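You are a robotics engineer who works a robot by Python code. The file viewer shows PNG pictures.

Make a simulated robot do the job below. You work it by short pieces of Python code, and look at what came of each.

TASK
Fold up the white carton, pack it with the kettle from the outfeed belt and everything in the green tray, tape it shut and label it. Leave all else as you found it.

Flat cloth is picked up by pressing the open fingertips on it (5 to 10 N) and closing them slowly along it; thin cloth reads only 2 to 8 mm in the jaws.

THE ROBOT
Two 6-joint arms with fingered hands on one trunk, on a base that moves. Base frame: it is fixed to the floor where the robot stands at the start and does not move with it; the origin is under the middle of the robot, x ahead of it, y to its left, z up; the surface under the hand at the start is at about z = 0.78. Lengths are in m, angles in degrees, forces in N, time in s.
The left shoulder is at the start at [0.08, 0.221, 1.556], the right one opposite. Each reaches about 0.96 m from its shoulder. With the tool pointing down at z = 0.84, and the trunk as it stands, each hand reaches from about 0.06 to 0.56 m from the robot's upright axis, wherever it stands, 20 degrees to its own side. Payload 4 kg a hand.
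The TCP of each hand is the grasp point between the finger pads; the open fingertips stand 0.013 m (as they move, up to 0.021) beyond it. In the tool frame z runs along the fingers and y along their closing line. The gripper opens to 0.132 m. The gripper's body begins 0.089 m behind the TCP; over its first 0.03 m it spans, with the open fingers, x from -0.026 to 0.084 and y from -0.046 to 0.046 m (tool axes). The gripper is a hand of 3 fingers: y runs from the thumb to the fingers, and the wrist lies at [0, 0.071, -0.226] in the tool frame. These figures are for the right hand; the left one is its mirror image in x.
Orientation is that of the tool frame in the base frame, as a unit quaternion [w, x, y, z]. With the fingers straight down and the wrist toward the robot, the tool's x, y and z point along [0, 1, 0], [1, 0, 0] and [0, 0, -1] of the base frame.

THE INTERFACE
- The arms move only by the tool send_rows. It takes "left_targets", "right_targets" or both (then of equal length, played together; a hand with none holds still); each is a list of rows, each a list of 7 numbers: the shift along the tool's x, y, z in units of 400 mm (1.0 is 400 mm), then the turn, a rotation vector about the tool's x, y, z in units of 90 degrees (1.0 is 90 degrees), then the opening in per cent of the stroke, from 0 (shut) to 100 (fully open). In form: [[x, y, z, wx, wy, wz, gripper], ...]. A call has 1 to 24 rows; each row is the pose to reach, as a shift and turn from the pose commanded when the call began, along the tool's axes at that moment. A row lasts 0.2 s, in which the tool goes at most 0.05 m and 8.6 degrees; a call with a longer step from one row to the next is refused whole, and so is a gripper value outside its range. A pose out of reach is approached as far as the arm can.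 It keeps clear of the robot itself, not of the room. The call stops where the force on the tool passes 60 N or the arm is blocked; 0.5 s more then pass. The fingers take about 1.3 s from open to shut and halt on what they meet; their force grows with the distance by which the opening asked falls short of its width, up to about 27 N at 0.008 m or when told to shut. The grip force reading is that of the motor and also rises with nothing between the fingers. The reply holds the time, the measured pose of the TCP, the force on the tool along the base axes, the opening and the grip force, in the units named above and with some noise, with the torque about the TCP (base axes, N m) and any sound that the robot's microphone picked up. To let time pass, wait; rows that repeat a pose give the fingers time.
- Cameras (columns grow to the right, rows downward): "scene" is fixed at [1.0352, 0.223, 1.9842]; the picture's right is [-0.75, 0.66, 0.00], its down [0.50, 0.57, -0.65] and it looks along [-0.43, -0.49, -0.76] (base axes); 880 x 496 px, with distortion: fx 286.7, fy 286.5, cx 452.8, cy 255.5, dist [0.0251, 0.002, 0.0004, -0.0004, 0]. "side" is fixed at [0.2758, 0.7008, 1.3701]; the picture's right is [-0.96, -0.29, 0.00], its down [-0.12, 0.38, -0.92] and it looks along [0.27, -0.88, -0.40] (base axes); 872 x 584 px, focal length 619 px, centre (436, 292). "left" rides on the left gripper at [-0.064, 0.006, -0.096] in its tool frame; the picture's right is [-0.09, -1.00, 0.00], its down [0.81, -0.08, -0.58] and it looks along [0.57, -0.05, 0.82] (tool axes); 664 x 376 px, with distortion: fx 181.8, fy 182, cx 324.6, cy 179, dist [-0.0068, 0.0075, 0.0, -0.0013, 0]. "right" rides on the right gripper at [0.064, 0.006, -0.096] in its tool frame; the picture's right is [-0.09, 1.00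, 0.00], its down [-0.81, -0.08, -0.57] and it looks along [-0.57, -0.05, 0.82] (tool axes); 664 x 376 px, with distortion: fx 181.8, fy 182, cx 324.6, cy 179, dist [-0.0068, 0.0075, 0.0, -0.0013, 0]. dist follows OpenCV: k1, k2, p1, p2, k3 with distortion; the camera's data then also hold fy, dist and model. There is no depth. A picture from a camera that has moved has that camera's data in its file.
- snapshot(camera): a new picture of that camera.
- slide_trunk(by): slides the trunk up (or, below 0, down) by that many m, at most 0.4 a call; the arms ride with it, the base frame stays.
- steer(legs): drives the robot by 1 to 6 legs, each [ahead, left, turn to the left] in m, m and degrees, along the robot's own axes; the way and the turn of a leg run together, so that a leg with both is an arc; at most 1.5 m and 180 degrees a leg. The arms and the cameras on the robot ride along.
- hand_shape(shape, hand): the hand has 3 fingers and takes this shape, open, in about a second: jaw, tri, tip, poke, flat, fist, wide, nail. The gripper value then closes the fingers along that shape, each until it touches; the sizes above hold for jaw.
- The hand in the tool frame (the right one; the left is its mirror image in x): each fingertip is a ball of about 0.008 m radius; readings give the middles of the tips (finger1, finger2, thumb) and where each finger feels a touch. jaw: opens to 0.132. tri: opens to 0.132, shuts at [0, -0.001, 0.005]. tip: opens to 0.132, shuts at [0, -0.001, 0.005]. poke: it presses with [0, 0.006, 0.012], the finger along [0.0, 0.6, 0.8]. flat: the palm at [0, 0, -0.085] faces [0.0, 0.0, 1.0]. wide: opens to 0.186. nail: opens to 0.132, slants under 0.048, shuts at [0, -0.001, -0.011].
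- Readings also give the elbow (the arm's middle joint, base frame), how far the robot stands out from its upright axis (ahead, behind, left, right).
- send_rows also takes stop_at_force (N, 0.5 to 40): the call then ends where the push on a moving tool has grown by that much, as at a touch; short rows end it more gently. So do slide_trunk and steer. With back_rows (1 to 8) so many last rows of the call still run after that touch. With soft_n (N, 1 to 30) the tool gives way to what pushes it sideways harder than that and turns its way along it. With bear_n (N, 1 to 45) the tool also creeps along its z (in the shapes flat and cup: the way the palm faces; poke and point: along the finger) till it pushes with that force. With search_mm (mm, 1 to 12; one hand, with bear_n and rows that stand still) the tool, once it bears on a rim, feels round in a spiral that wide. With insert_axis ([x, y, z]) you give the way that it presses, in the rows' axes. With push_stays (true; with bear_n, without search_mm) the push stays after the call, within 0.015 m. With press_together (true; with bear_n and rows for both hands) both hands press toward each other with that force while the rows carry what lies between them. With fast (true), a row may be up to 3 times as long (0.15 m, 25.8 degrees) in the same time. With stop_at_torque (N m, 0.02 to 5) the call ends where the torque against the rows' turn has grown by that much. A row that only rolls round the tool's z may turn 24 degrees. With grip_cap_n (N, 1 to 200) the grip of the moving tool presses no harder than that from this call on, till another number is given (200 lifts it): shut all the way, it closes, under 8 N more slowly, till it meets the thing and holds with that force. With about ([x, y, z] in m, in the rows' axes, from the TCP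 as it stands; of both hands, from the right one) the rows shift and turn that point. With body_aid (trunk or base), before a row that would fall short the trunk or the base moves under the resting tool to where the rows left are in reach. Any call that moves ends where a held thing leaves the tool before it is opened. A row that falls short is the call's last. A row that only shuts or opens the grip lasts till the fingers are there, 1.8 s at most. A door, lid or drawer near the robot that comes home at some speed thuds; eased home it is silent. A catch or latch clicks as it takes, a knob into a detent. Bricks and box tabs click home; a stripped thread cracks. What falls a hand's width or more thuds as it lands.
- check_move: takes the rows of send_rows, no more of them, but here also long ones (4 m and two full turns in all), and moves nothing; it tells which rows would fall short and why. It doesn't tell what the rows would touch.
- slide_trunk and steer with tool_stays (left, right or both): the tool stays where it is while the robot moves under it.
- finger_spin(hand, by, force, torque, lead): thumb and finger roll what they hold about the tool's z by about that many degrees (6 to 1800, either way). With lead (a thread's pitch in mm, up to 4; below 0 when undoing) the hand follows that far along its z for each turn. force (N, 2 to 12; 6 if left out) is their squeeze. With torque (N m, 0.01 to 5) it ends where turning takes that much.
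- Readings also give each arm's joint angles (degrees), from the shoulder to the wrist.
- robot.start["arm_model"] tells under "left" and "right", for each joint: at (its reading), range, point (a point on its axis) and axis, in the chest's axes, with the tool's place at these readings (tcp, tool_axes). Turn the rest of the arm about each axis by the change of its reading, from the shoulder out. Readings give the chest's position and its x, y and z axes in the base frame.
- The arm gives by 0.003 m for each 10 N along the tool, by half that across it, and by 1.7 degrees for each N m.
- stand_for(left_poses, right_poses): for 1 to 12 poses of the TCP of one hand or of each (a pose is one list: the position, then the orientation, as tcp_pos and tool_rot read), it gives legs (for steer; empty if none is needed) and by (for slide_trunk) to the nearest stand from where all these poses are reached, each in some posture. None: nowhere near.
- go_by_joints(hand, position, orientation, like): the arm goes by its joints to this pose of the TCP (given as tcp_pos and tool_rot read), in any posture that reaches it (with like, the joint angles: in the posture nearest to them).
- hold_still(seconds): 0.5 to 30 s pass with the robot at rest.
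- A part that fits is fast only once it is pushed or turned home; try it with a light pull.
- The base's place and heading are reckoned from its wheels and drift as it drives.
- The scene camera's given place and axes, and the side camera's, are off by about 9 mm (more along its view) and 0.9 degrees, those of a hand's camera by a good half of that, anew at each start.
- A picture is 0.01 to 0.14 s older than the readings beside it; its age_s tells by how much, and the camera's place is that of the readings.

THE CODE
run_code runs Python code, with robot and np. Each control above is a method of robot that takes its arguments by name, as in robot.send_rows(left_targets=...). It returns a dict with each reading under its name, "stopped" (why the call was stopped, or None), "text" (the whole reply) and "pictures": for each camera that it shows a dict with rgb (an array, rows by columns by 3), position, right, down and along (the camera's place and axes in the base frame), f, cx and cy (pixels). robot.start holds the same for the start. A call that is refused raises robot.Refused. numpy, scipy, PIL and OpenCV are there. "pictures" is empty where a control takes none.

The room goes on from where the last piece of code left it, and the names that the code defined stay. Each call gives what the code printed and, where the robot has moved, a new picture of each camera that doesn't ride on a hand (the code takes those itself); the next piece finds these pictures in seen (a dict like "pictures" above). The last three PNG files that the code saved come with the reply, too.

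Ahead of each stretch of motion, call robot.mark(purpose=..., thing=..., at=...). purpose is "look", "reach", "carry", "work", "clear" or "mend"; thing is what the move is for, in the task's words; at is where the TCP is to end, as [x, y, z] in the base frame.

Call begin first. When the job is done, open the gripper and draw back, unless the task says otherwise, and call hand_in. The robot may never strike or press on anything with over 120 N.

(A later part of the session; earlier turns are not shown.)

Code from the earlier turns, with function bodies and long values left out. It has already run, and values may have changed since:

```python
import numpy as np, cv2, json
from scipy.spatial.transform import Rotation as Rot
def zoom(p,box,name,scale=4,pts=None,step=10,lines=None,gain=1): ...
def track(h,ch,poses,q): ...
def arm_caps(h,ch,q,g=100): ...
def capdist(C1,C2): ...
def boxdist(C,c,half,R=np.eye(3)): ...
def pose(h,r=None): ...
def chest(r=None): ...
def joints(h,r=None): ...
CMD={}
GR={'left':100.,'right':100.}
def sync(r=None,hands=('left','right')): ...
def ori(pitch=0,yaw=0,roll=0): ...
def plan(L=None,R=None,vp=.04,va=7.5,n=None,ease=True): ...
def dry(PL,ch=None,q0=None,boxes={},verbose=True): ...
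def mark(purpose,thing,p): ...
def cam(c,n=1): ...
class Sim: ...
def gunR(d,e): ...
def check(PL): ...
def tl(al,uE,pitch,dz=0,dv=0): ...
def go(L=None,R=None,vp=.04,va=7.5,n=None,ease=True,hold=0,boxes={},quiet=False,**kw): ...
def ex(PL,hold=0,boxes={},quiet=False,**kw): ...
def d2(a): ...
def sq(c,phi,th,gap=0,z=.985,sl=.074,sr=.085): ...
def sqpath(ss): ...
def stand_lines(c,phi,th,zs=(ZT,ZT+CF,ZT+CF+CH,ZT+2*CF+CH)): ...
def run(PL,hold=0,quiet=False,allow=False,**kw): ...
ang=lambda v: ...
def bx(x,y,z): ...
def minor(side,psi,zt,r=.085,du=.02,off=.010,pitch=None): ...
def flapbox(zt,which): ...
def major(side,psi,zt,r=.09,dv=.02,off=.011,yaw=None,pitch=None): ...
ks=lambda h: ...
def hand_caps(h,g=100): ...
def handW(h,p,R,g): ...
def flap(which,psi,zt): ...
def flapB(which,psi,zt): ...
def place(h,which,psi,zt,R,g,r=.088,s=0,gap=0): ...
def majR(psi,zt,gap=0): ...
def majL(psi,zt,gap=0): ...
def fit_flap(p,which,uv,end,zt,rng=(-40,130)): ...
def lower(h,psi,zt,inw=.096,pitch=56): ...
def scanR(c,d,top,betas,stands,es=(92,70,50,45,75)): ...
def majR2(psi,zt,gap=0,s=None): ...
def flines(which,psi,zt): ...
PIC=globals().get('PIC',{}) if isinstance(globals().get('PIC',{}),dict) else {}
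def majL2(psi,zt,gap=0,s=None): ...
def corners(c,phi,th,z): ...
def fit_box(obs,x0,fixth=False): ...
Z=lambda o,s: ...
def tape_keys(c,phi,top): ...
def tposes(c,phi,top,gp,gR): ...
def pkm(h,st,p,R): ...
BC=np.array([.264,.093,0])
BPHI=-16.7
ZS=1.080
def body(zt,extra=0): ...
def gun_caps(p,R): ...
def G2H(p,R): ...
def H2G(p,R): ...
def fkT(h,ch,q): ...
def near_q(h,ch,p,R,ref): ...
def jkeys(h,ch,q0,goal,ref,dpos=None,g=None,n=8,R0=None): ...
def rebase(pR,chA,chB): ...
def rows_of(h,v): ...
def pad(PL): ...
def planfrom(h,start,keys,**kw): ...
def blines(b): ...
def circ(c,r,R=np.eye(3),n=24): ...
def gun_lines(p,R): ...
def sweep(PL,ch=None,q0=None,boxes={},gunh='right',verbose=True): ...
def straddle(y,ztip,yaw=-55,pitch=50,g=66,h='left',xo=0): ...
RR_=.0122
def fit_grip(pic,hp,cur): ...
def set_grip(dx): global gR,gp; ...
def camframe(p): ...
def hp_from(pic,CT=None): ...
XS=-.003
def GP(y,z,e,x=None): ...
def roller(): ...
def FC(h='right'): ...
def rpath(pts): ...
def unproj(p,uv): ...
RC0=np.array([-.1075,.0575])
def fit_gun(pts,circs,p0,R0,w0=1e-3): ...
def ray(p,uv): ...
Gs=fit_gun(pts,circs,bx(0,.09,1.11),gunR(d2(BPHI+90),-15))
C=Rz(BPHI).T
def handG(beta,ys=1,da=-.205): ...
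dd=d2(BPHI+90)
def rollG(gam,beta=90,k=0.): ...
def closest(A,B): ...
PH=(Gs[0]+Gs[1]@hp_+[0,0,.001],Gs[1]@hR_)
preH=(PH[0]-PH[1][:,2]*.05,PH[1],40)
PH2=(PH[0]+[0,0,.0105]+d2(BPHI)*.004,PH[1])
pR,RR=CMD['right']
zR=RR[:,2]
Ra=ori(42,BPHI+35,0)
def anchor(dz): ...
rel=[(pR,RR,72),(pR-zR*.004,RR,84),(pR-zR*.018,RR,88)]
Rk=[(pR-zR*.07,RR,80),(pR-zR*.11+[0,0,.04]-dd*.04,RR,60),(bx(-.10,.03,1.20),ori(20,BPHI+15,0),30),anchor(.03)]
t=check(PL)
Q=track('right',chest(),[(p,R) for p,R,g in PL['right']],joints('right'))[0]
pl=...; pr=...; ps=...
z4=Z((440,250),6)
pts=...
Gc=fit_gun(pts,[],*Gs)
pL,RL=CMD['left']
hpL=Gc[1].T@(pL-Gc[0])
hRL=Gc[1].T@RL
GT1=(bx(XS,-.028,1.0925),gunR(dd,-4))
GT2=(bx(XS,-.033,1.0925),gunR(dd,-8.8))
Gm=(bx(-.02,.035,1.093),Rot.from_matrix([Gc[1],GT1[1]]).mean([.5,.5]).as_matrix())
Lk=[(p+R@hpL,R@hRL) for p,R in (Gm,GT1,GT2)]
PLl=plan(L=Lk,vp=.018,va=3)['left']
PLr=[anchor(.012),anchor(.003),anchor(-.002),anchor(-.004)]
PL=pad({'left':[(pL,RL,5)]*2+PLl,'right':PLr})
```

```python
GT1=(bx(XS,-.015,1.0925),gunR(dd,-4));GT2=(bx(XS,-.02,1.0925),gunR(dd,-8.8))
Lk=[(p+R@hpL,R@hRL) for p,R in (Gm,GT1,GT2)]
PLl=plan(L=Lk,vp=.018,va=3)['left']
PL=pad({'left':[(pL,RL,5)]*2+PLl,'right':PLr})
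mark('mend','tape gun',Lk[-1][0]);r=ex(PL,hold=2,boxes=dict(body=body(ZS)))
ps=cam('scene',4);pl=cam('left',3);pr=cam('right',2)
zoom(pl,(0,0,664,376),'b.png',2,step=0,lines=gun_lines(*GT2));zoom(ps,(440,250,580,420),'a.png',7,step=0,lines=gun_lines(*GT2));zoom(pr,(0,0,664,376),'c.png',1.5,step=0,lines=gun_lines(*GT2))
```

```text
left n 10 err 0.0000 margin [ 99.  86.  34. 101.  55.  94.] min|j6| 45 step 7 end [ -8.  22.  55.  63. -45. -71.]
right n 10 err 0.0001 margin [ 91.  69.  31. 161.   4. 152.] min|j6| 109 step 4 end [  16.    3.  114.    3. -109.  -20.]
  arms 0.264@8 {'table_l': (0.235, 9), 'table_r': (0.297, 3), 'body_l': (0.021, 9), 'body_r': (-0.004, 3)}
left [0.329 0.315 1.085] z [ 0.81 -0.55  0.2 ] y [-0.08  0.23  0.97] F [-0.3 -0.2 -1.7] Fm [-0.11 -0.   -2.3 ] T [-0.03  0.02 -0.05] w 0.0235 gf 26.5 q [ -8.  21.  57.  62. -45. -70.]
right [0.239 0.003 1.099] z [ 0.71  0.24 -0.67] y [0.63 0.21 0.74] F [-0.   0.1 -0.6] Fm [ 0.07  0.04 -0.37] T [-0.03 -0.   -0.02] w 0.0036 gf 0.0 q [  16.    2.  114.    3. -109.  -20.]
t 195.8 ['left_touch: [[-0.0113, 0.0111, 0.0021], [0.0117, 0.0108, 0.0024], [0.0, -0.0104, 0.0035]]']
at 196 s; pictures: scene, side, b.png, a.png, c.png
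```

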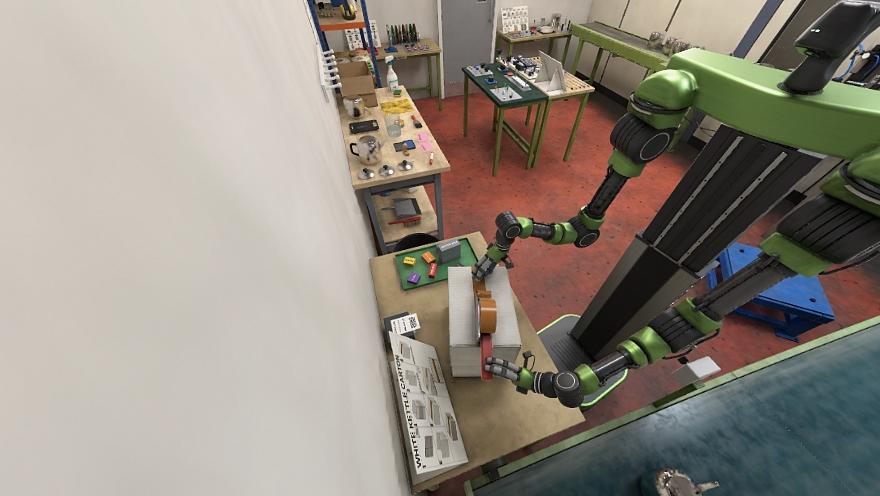

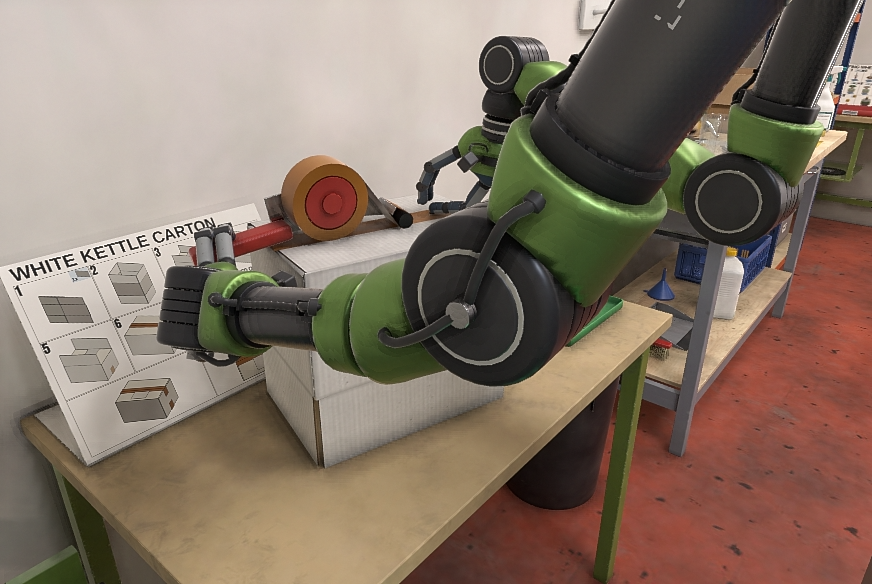

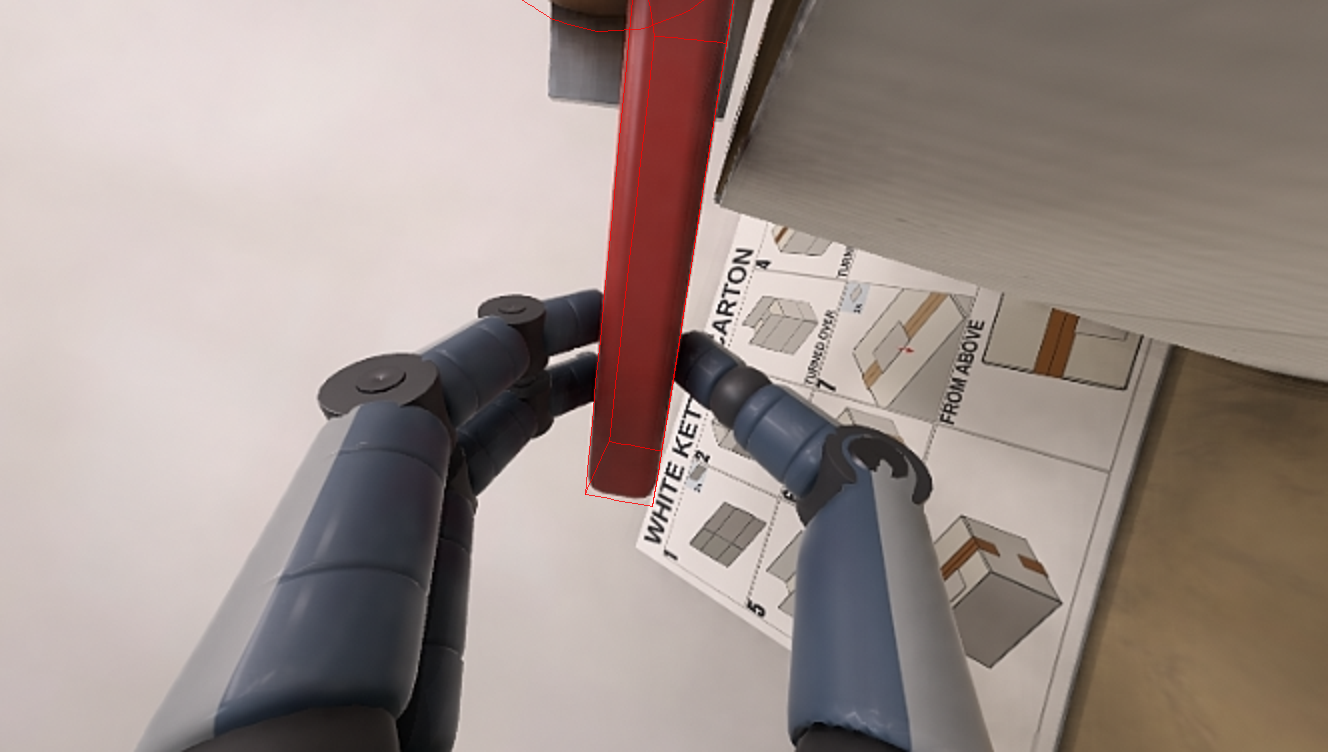

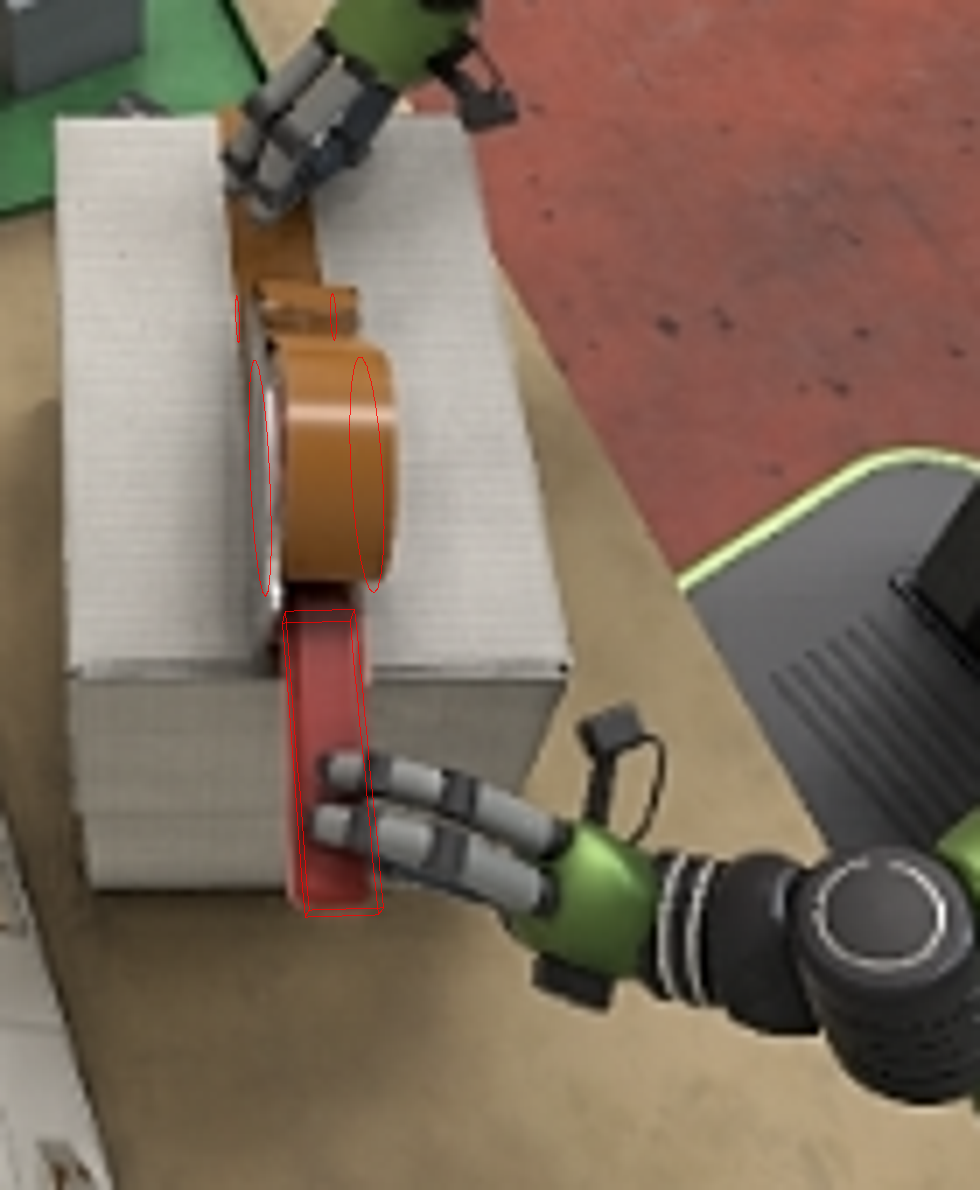

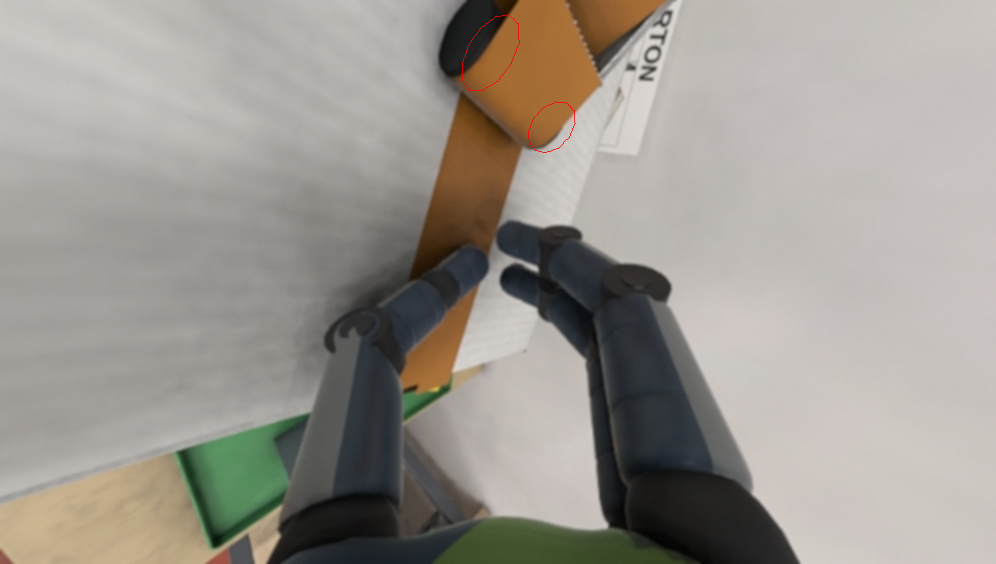

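```python
pL,RL=CMD['left']
PL={'left':[(pL+[0,0,-.003],RL,5),(pL+[0,0,-.0065],RL,5)],'right':[anchor(-.007),anchor(-.010)]}
r=ex(PL,hold=2)
ps=cam('scene',4);pd=cam('side',4);pl=cam('left',3);pr=cam('right',2)
zoom(pd,(170,130,440,290),'a.png',5,step=20)
```

```text
left n 2 err 0.0001 margin [ 99.  88.  51. 100.  70.  99.] min|j6| 44 step 3 end [ -8.  22.  53.  64. -44. -73.]
right n 2 err 0.0001 margin [ 92.  68.  33. 161.   7. 152.] min|j6| 108 step 1 end [  15.    2.  113.    3. -108.  -20.]
  arms 0.264@0 {'table_l': (0.229, 1), 'table_r': (0.291, 1)}
!! off right 0.0044 0.3
left [0.329 0.315 1.081] z [ 0.81 -0.55  0.2 ] y [-0.08  0.23  0.97] F [-0.9 -0.6  0.2] Fm [-0.66 -0.45  0.81] T [-0.04  0.11 -0.01] w 0.024 gf 26.6 q [ -8.  21.  55.  64. -45. -71.]
right [0.238 0.002 1.096] z [ 0.71  0.24 -0.67] y [0.63 0.21 0.75] F [-0.9 -0.7  6.7] Fm [-0.78 -0.67  4.69] T [-0.03  0.06  0.03] w 0.0036 gf 0.1 q [  16.    2.  114.    3. -108.  -20.]
t 197.1 ['left_touch: [[-0.013, 0.0122, 0.003], [0.0114, 0.0121, 0.0027], [0.0, -0.0095, 0.0017]]', 'right_touch: [-, -, [-0.0003, -0.0139, 0.0086]]']
at 197 s; pictures: scene, side, a.png
```

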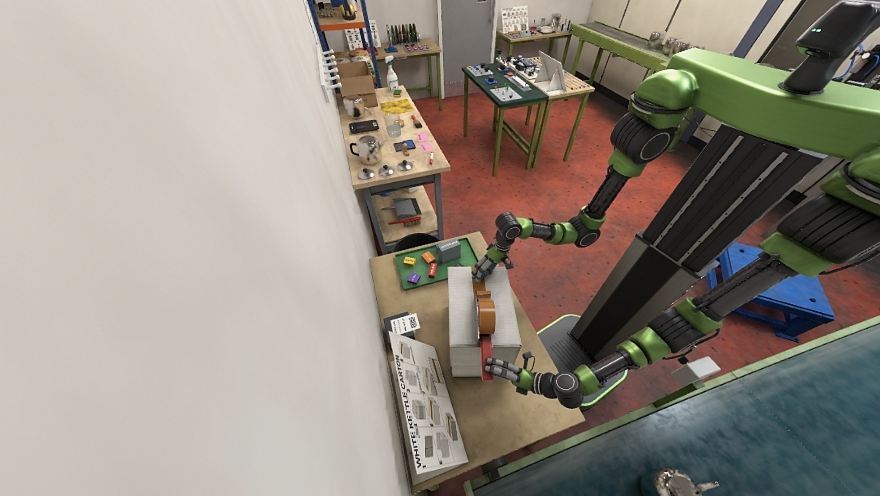

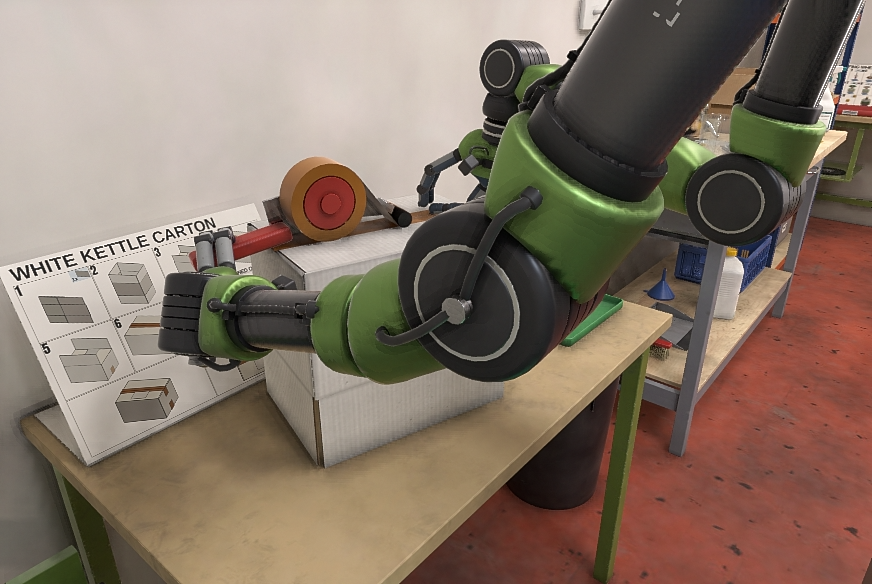

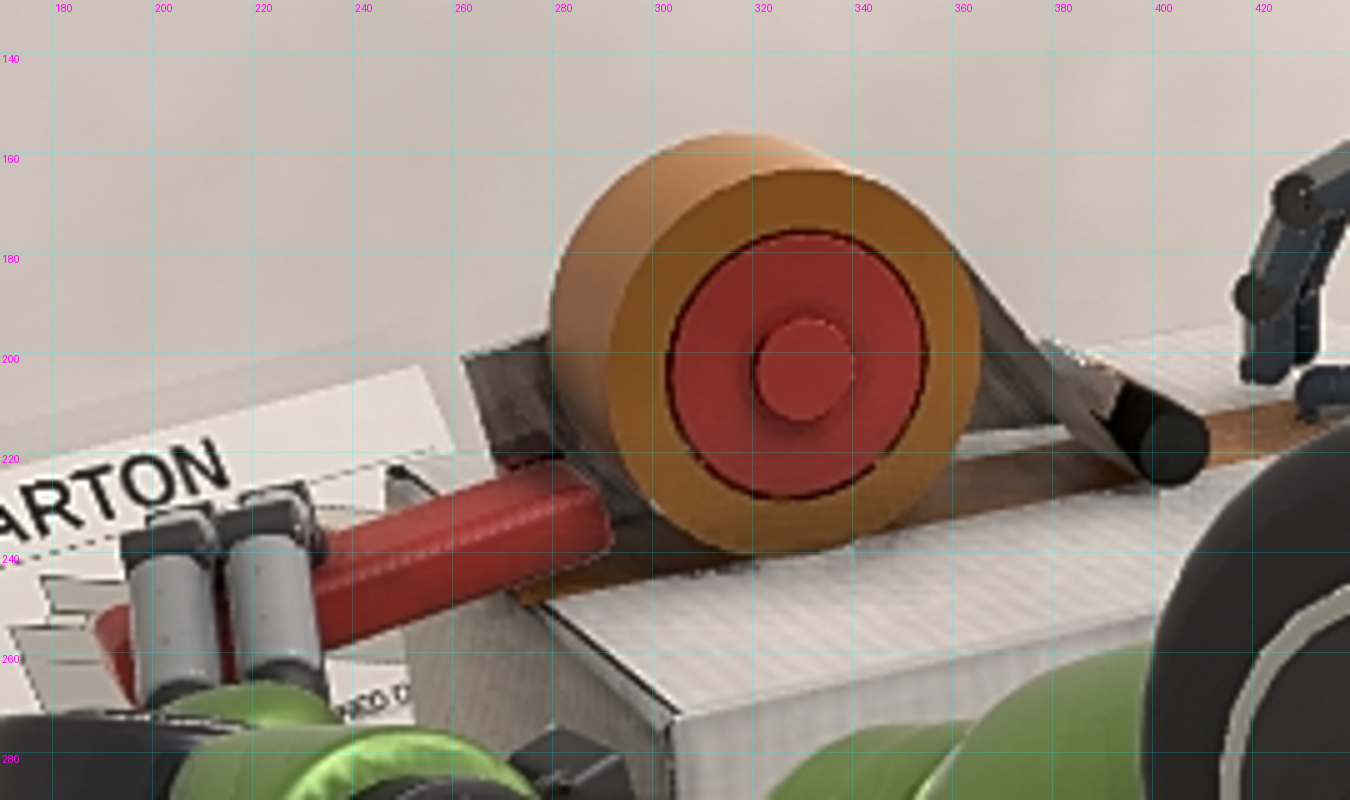

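```python
z5=Z((170,130),5)
circs=[(pd,z5(*uv),.0365,.025) for uv in [(805,232),(785,498),(669,375),(928,350)]]+[(pd,z5(*uv),.053,.025) for uv in [(810,168),(780,555),(608,380),(982,340)]]+[(pd,z5(735,133),.053,-.025),(pd,z5(551,320),.053,-.025)]
pts=[(pd,(-.002,.002,.026),z5(1175,450)),(pd,(-.181,.073,-.027),z5(460,357)),(ps,(-.002,.002,.026),Z((440,250),7)(352,315))]
Gc=fit_gun(pts,circs,*GT2,w0=.05);print('roller',(C@(Gc[0]-BC)).round(4),'\n',(C@Gc[1]).round(3),(C@(Gc[0]+Gc[1]@np.array([*RC0,0])-BC)).round(4))
hp_,hR_=rollG(145,95,.006);PG=(Gc[0]+Gc[1]@hp_,Gc[1]@hR_)
pL,RL=CMD['left'];zL=RL[:,2]
rel=[(pL,RL,25),(pL-zL*.003,RL,40)]
preG=(PG[0]-PG[1][:,2]*.075+[0,0,.018],PG[1],100)
Lk=[(pL-zL*.055,RL,45),(pL-zL*.075+[0,0,.07]-d2(BPHI)*.02,Rot.from_matrix([RL,PG[1]]).mean([.7,.3]).as_matrix(),70),(preG[0]+dd*.03+[0,0,.015]-d2(BPHI)*.01,PG[1],100),preG]
PL={'left':rel+planfrom('left',rel[-1],Lk)}
def clear(PL,h,caps):
    Q=track(h,chest(),[(p,R) for p,R,g in PL[h]],joints(h))[0];return np.array([capdist(arm_caps(h,chest(),q,k[2]),caps) for q,k in zip(Q,PL[h])]).round(3)
dry(PL,boxes=dict(body=body(ZS)));print(check(PL)[:100]);print(clear(PL,'left',gun_caps(*Gc)))
s=Sim(chest(),dry(PL,verbose=False));s.g['left']=100;s.go('in',L=[(PG[0]-PG[1][:,2]*.04+[0,0,.004],PG[1]),PG],boxes=dict(body=body(ZS)))
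```

```text
[ 0.2 -1.   1.1 -1.8  0.5 -0.4 -0.3 -0.3  0.4  0.6  0.  -0.8  0.3  0.4  1.2 -0.7]
roller [-0.014 -0.025  1.091] 
 [[-0.042  0.035 -0.998]
 [-0.988  0.145  0.047]
 [ 0.146  0.989  0.028]] [-0.007  0.089  1.132]
left n 14 err 0.0001 margin [ 82.  65.  42. 100.  52.  98.] min|j6| 44 step 13 end [-25.  -1. 102.  52. -54.  17.]
  arms 0.091@13 {'table_l': (0.217, 3), 'body_l': (0.014, 8)}
every row is in reach
left fingertips at the last pose, as now bent (base frame): [[0.611, -0.002, 1
[-0.005  0.004  0.005  0.025  0.035  0.046  0.054  0.056  0.055  0.05   0.056  0.052  0.046  0.046]
-- in
left n 4 err 0.0001 margin [ 81.  67.  47. 108.  62. 156.] min|j6| 49 step 6 end [-26.  11.  84.  56. -49.  10.]
  arms 0.087@3 {'table_l': (0.311, 3), 'body_l': (0.01, 3)}
at 197 s; pictures: scene, side
```

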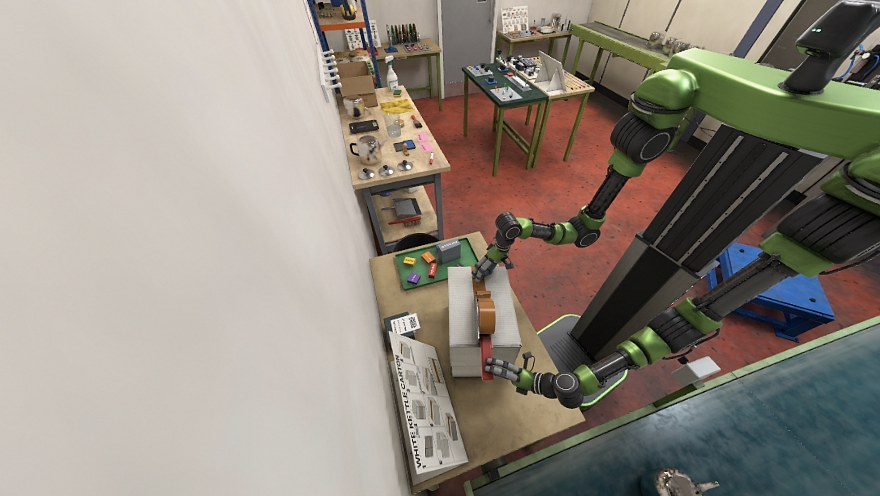

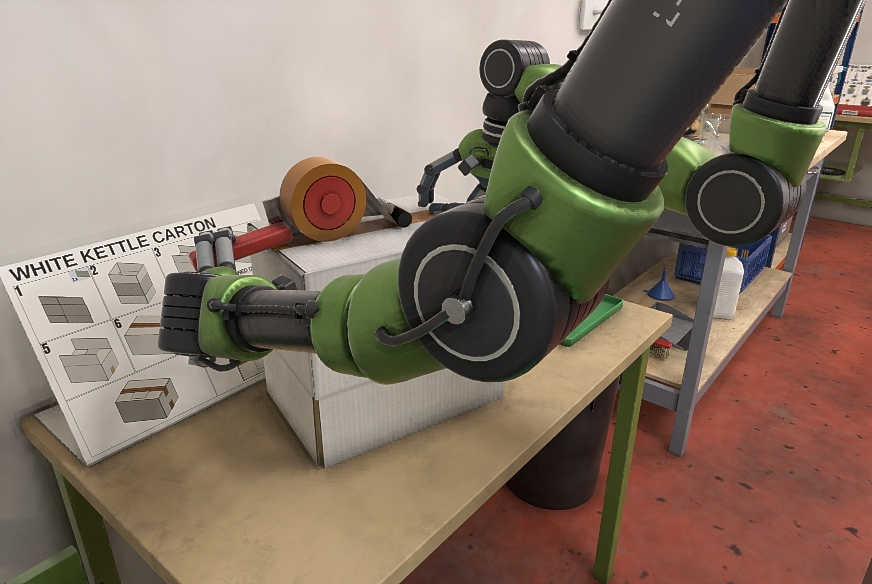

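```python
mark('mend','tape gun',PG[0])
pd0=cam('side',2)
r=run({'left':PL['left'][:2]},quiet=True);print(FC('left'),[l for l in r['text'].split('\n') if 'touch' in l or 'heard' in l])
pd=cam('side',2);d_=np.abs(pd['rgb']-pd0['rgb'])[150:245,275:415].mean();print(d_)
zoom(pd,(170,130,440,290),'a.png',4,step=0,lines=gun_lines(*Gc))
if not any('left_touch' in l for l in r['text'].split('\n')) and d_<12:
    r=run({'left':PL['left'][2:]})
    pl=cam('left',3);ps=cam('scene',3)
    zoom(pl,(0,0,664,376),'b.png',2,step=0,lines=gun_lines(*Gc));zoom(ps,(440,250,580,420),'c.png',6,step=0,lines=gun_lines(*Gc))
```

```text
[-0.25  0.31  0.3 ] ['right_touch: [-, -, [-0.0013, -0.0164, 0.0099]]']
2.9479323308270677
left [0.202 0.204 1.159] z [ 0.95 -0.29 -0.11] y [0.31 0.84 0.44] F [-0.3 -0.2  0.1]  T [-0.01 -0.03  0.01] w 0.1322 gf 0.2 q [-26.  -1. 103.  51. -53.  18.]
right [0.238 0.003 1.099] z [ 0.71  0.24 -0.66] y [0.63 0.21 0.75] F [ 0.9  0.1 11.6]  T [-0.03  0.04 -0.01] w 0.0039 gf 0.0 q [  16.    2.  114.    3. -108.  -20.]
t 201.6 ['right_touch: [-, -, [-0.0007, -0.0177, 0.0099]]']
at 202 s; pictures: scene, side, a.png, b.png, c.png
```

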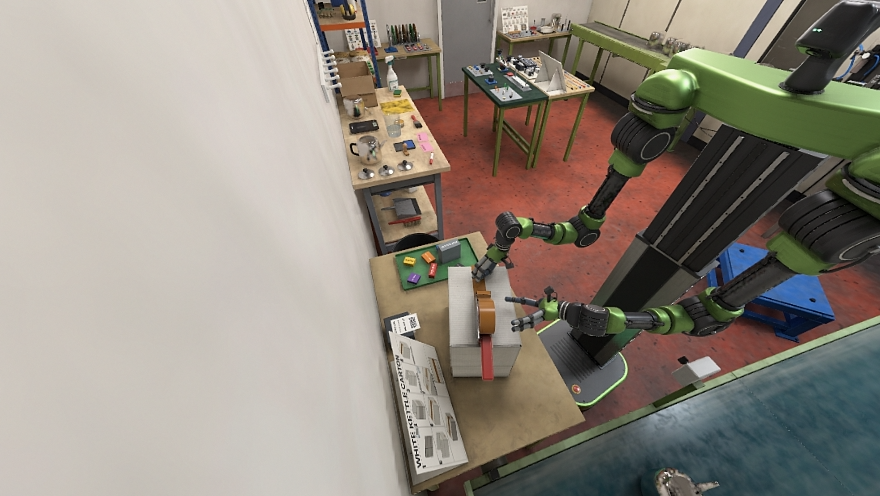

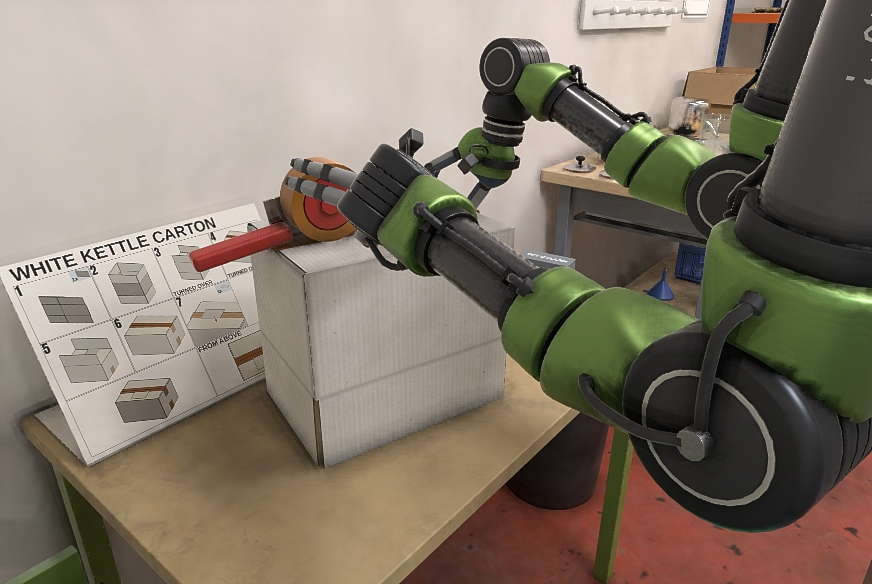

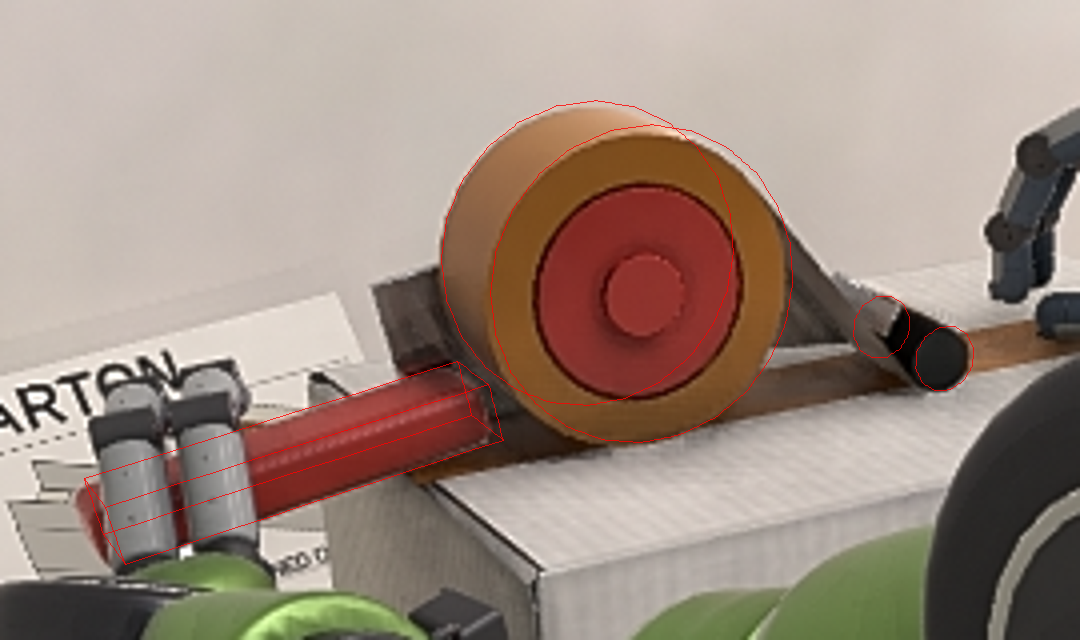

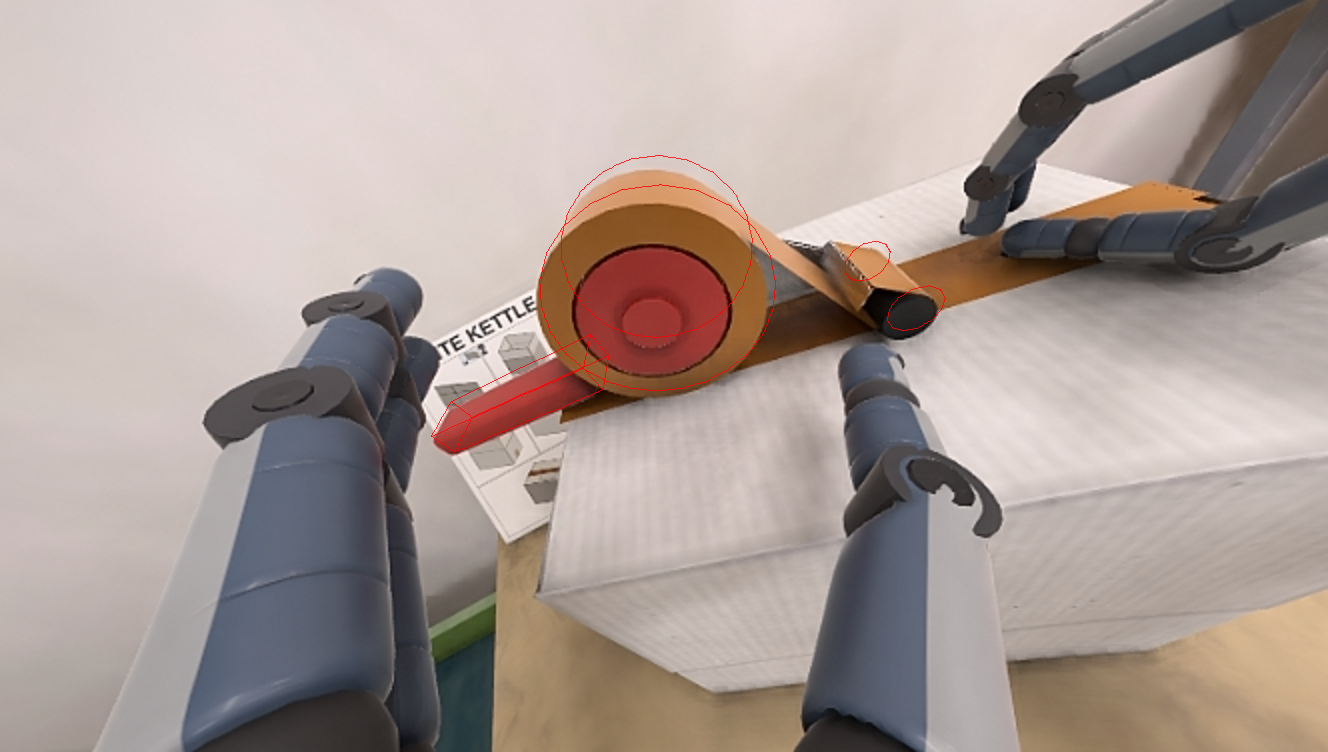

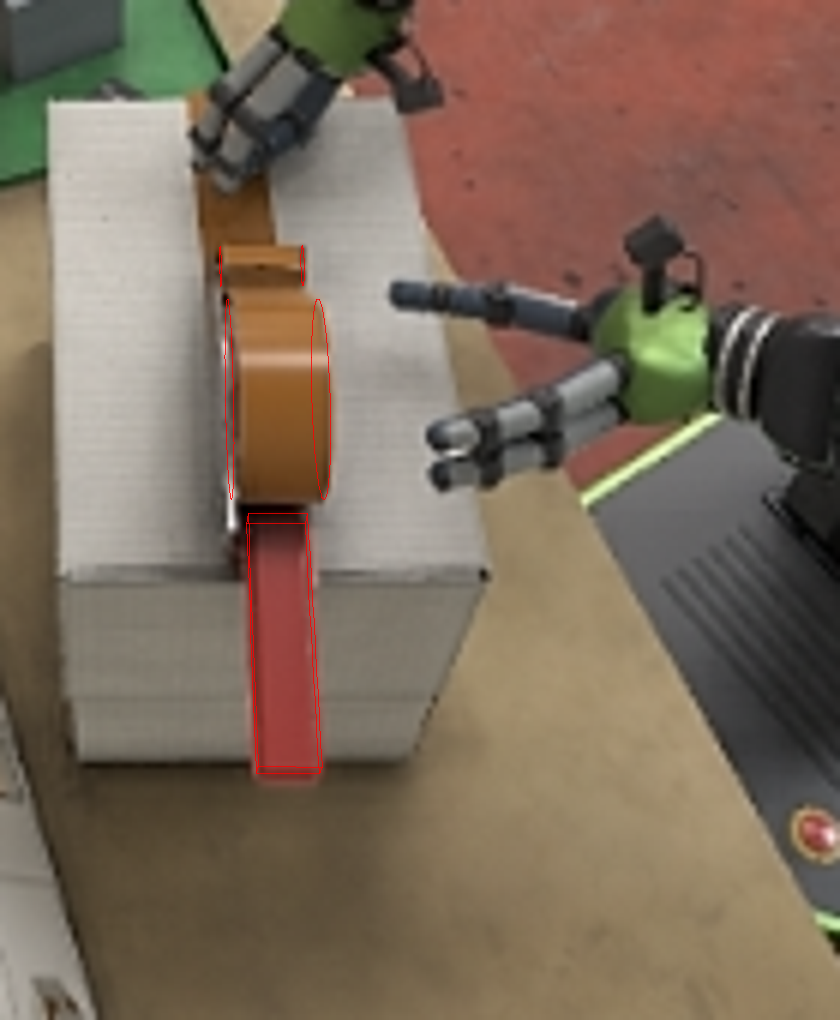

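```python
def gun_lines(p,R):
    W=lambda *x:p+R@np.array(x)
    return circ(W(*RC0,.025),.0528,R)+circ(W(*RC0,-.025),.0528,R)+circ(W(-.002,.002,.026),.0122,R,12)+circ(W(-.002,.002,-.026),.0122,R,12)+blines((W(-.228,.03,0),np.array([.0635,.01,.016]),R))
h2=lambda x,y:(x/2-.25,y/2-.25)
circs=[(pl,h2(*uv),.0365,.025) for uv in [(655,246),(648,376),(575,312),(731,308)]]+[(pl,h2(*uv),.053,.025) for uv in [(655,204),(645,397),(538,305),(768,295)]]+[(pl,h2(655,170),.053,-.025)]
z6=Z((440,250),6)
pts=[(pl,(-.002,.002,.026),h2(910,315)),(ps,(-.002,.002,.026),z6(304,268)),(ps,(-.002,.002,-.026),z6(221,268)),(ps,(-.29,.039,0),z6(288,775))]
G2=fit_gun(pts,circs,*Gc,w0=.1);print('roller',(C@(G2[0]-BC)).round(4),'\n',(C@G2[1]).round(3),(C@(G2[0]+G2[1]@np.array([*RC0,0])-BC)).round(4))
```

```text
[ 0.1 -0.2  0.6  0.5  0.2  0.4  0.4 -0.6  0.1  0.   0.   0.1  0.1  0.1  0.4  0.4 -0.1]
roller [-0.016 -0.025  1.089] 
 [[-0.049  0.025 -0.998]
 [-0.987  0.152  0.052]
 [ 0.153  0.988  0.017]] [-0.009  0.09   1.129]
at 202 s; pictures: none, as the robot has not moved
```

```python
Gm=((G2[0]*.6+Gc[0]*.4),G2[1])
hp_,hR_=rollG(145,95,.005);PG=(Gm[0]+Gm[1]@hp_,Gm[1]@hR_);zG=PG[1][:,2]
PL={'left':[(PG[0]-zG*.062+[0,0,.011],PG[1],100),(PG[0]-zG*.04+[0,0,.003],PG[1],100),(PG[0]-zG*.018,PG[1],100),(PG[0]-zG*.004,PG[1],100),(*PG,100),(*PG,86),(*PG,60),(*PG,60)]}
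print(clear(PL,'left',gun_caps(*Gm)))
r=ex(PL,boxes=dict(body=body(ZS)));print(r['left_fingertips'])
pl=cam('left',4);ps=cam('scene',3);PIC['gripL']=pl
zoom(pl,(0,0,664,376),'b.png',2,step=0,lines=gun_lines(*Gm));zoom(ps,(440,250,580,420),'c.png',6,step=0,lines=gun_lines(*Gm))
```

```text
[ 0.035  0.019  0.011  0.009  0.009  0.001 -0.013 -0.013]
left n 8 err 0.0000 margin [ 81.  68.  49. 106.  63. 159.] min|j6| 49 step 6 end [-26.  11.  83.  58. -49.   9.]
  arms 0.087@4 {'table_l': (0.309, 4), 'body_l': (0.008, 4)}
left [0.275 0.182 1.13 ] z [ 0.95 -0.3  -0.1 ] y [0.31 0.84 0.44] F [ 1.2 -0.8  0.6] Fm [ 0.31 -0.4   0.16] T [ 0.02 -0.04  0.01] w 0.098 gf 27.1 q [-26.  10.  84.  57. -49.   9.]
right [0.238 0.003 1.099] z [ 0.71  0.24 -0.66] y [0.63 0.21 0.75] F [-0.5  0.5 11.6] Fm [-0.21  0.53 10.59] T [-0.03  0.06 -0.01] w 0.004 gf 0.0 q [  16.    2.  114.    3. -108.  -20.]
t 204.8 ['left_touch: [[-0.0116, 0.0545, 0.0066], [0.0105, 0.0555, 0.0058], [0.0004, -0.0501, 0.0038]]', 'right_touch: [-, -, [-0.0007, -0.0169, 0.0106]]']
[[-0.0122, 0.0599, 0.0047], [0.0119, 0.0604, 0.0046], [0.0003, -0.0562, 0.0039]]
at 205 s; pictures: scene, side, b.png, c.png
```

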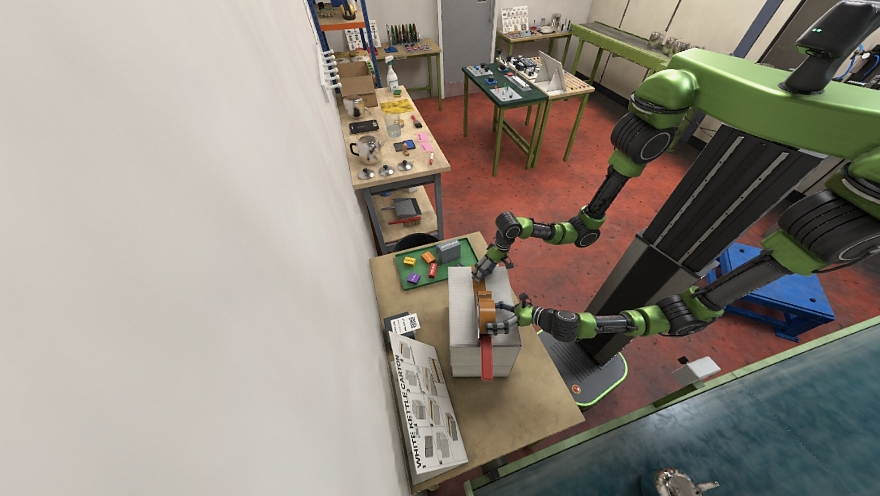

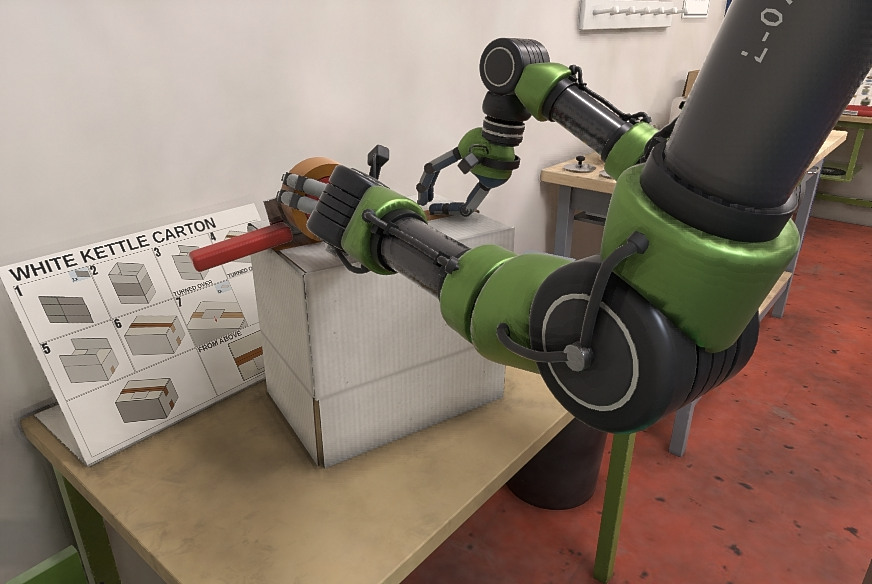

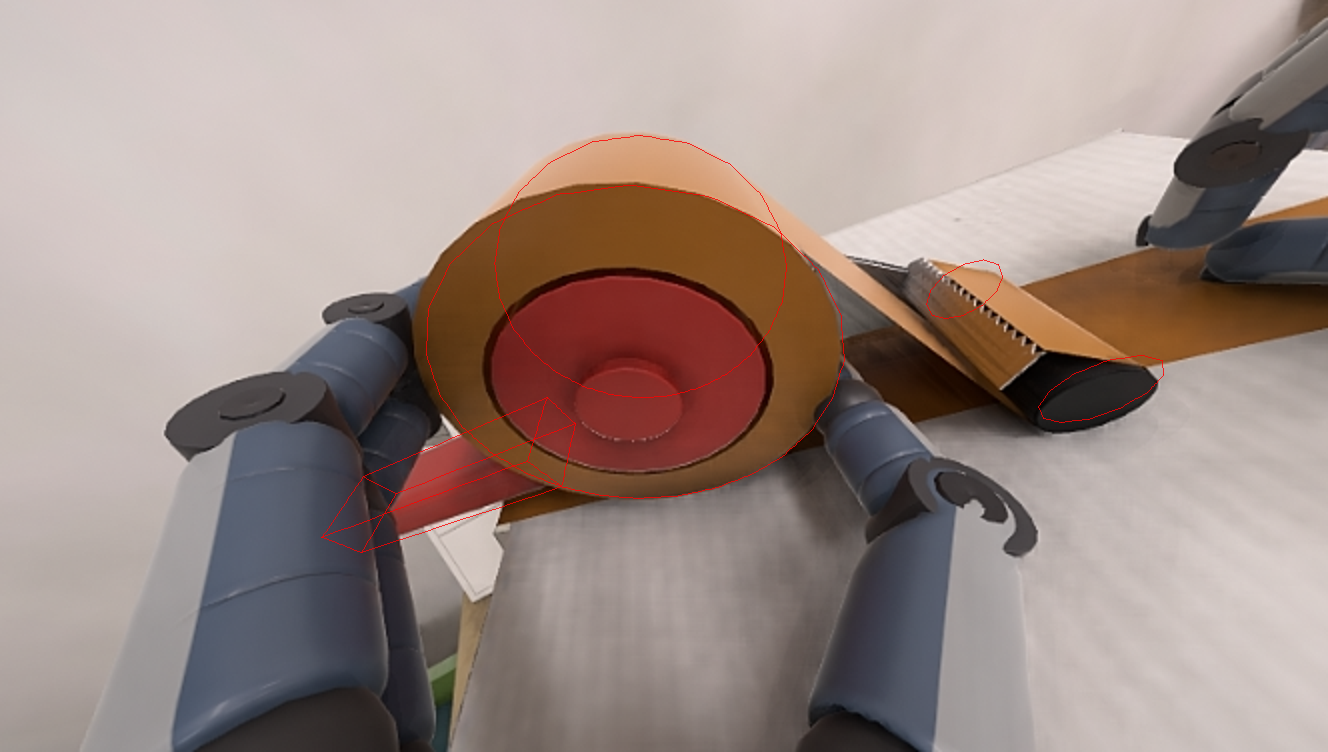

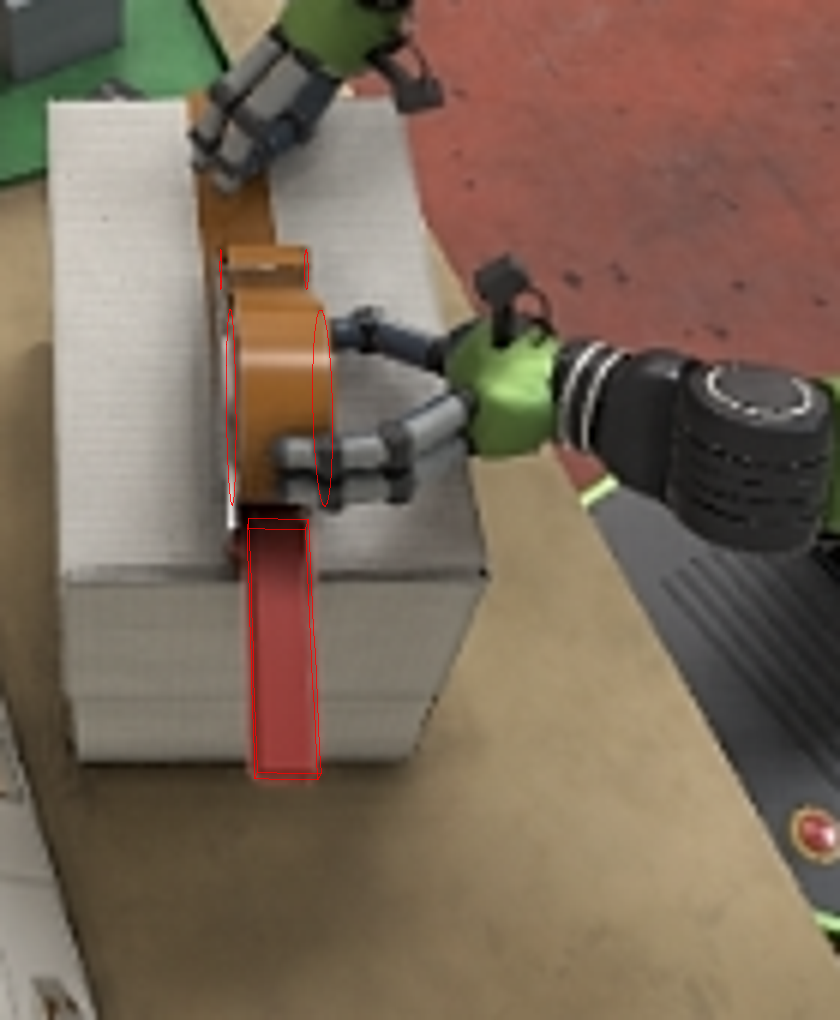

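```python
circs=[(pl,h2(*uv),.0365,.025) for uv in [(630,272),(635,473),(488,372),(770,378)]]+[(pl,h2(*uv),.053,.025) for uv in [(630,183),(635,498),(414,335),(843,350)]]+[(pl,h2(630,132),.053,-.025)]
pts=[(pl,(-.002,.002,.026),h2(1096,398)),(ps,(-.002,.002,.026),z6(308,268)),(ps,(-.002,.002,-.026),z6(224,268)),(ps,(-.29,.039,0),z6(286,776))]
G3=fit_gun(pts,circs,*Gm,w0=.1);print('roller',(C@(G3[0]+G3[1]@np.array([-.002,.002,0])-BC)).round(4),'\n',(C@G3[1]).round(3))
pL,RL=pose('left');o=np.array([-.002,.002,0])
G3=(G3[0]+G3[1]@o,G3[1]);G3[0][2]=ZS+RR_-.001   # true roller centre; it rests on the top
gpL=G3[1].T@(pL-G3[0]);gRL=G3[1].T@RL;print(gpL)
def LP(y,z,e,x=-.003,g=60):
    p=bx(x,y,z);R=gunR(dd,e);return (p+R@gpL,R@gRL,g)
def rollerL():
    p,R=pose('left');Rg=R@gRL.T;return (C@(p-Rg@gpL-BC)).round(4)
sync(hands=('left',));GR['left']=60
mark('mend','tape on the bottom seam',LP(.10,1.092,25)[0])
r=go(L=[LP(-.02,1.102,-2,-.014),LP(.04,1.106,15,-.007),LP(.10,1.099,25)],vp=.03,va=6,boxes=dict(body=body(ZS)));print(rollerL(),FC('left'))
pl=cam('left',2);zoom(pl,(0,0,664,376),'a.png',1.5,step=0)
r=run({'left':[LP(.10,z,25) for z in (1.095,1.092,1.0895,1.0875)]},hold=2);print(rollerL(),FC('left'),FC('right'))
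pl=cam('left',2);zoom(pl,(0,0,664,376),'b.png',2,step=0)
```

```text
[ 0.  -0.1  0.3  0.7 -0.   0.4 -0.  -0.7  0.   0.  -0.1 -0.2  0.2 -0.1  0.2  0.4 -0.2]
roller [-0.017 -0.021  1.092] 
 [[-0.062  0.019 -0.998]
 [-0.987  0.147  0.064]
 [ 0.147  0.989  0.009]]
[-0.103  0.054  0.006]
left n 8 err 0.0002 margin [ 78.  75.  52. 110.  57. 154.] min|j6| 47 step 8 end [-22.  13.  94.  25. -58.   9.]
  arms 0.103@1 {'table_l': (0.317, 0), 'body_l': (0.021, 0)}
left [0.304 0.26  1.193] z [ 0.98 -0.2  -0.04] y [0.14 0.49 0.86] F [-1.1 -0.3 -3.9]  T [-0.08  0.03  0.01] w 0.0974 gf 27.5 q [-22.  12.  96.  24. -59.  10.]
right [0.238 0.003 1.099] z [ 0.71  0.24 -0.66] y [0.63 0.21 0.75] F [-0.2  0.5 11.3]  T [-0.04  0.04  0.01] w 0.0034 gf 0.0 q [  16.    2.  114.    3. -108.  -20.]
t 207.0 ['left_touch: [[-0.0112, 0.054, 0.0062], [0.0103, 0.0545, 0.0051], [0.0007, -0.0515, 0.0042]]', 'right_touch: [-, -, [-0.0003, -0.017, 0.0098]]']
[-0.003  0.1    1.1  ] [-0.91 -0.62 -3.9 ]
left [0.305 0.259 1.183] z [ 0.98 -0.2  -0.04] y [0.14 0.5  0.85] F [0.6 0.6 3.1] Fm [0.32 0.7  1.88] T [-0.44  0.2  -0.01] w 0.0965 gf 27.2 q [-22.  12.  94.  25. -57.   9.]
right [0.238 0.003 1.099] z [ 0.71  0.24 -0.66] y [0.63 0.21 0.75] F [ 0.8  0.8 11. ] Fm [ 0.69  0.27 10.53] T [0.01 0.   0.  ] w 0.0045 gf 0.0 q [  16.    2.  114.    3. -108.  -20.]
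t 208.4 ['left_touch: [[-0.0111, 0.0545, 0.0055], [0.0103, 0.0552, 0.0047], [-0.0002, -0.0503, 0.0041]]', 'right_touch: [-, -, [0.0007, -0.0176, 0.0101]]', 'heard: rip']
[-0.002  0.099  1.091] [0.1  0.76 1.88] [ 0.59  0.45 10.53]
at 208 s; pictures: scene, side, a.png, b.png
```

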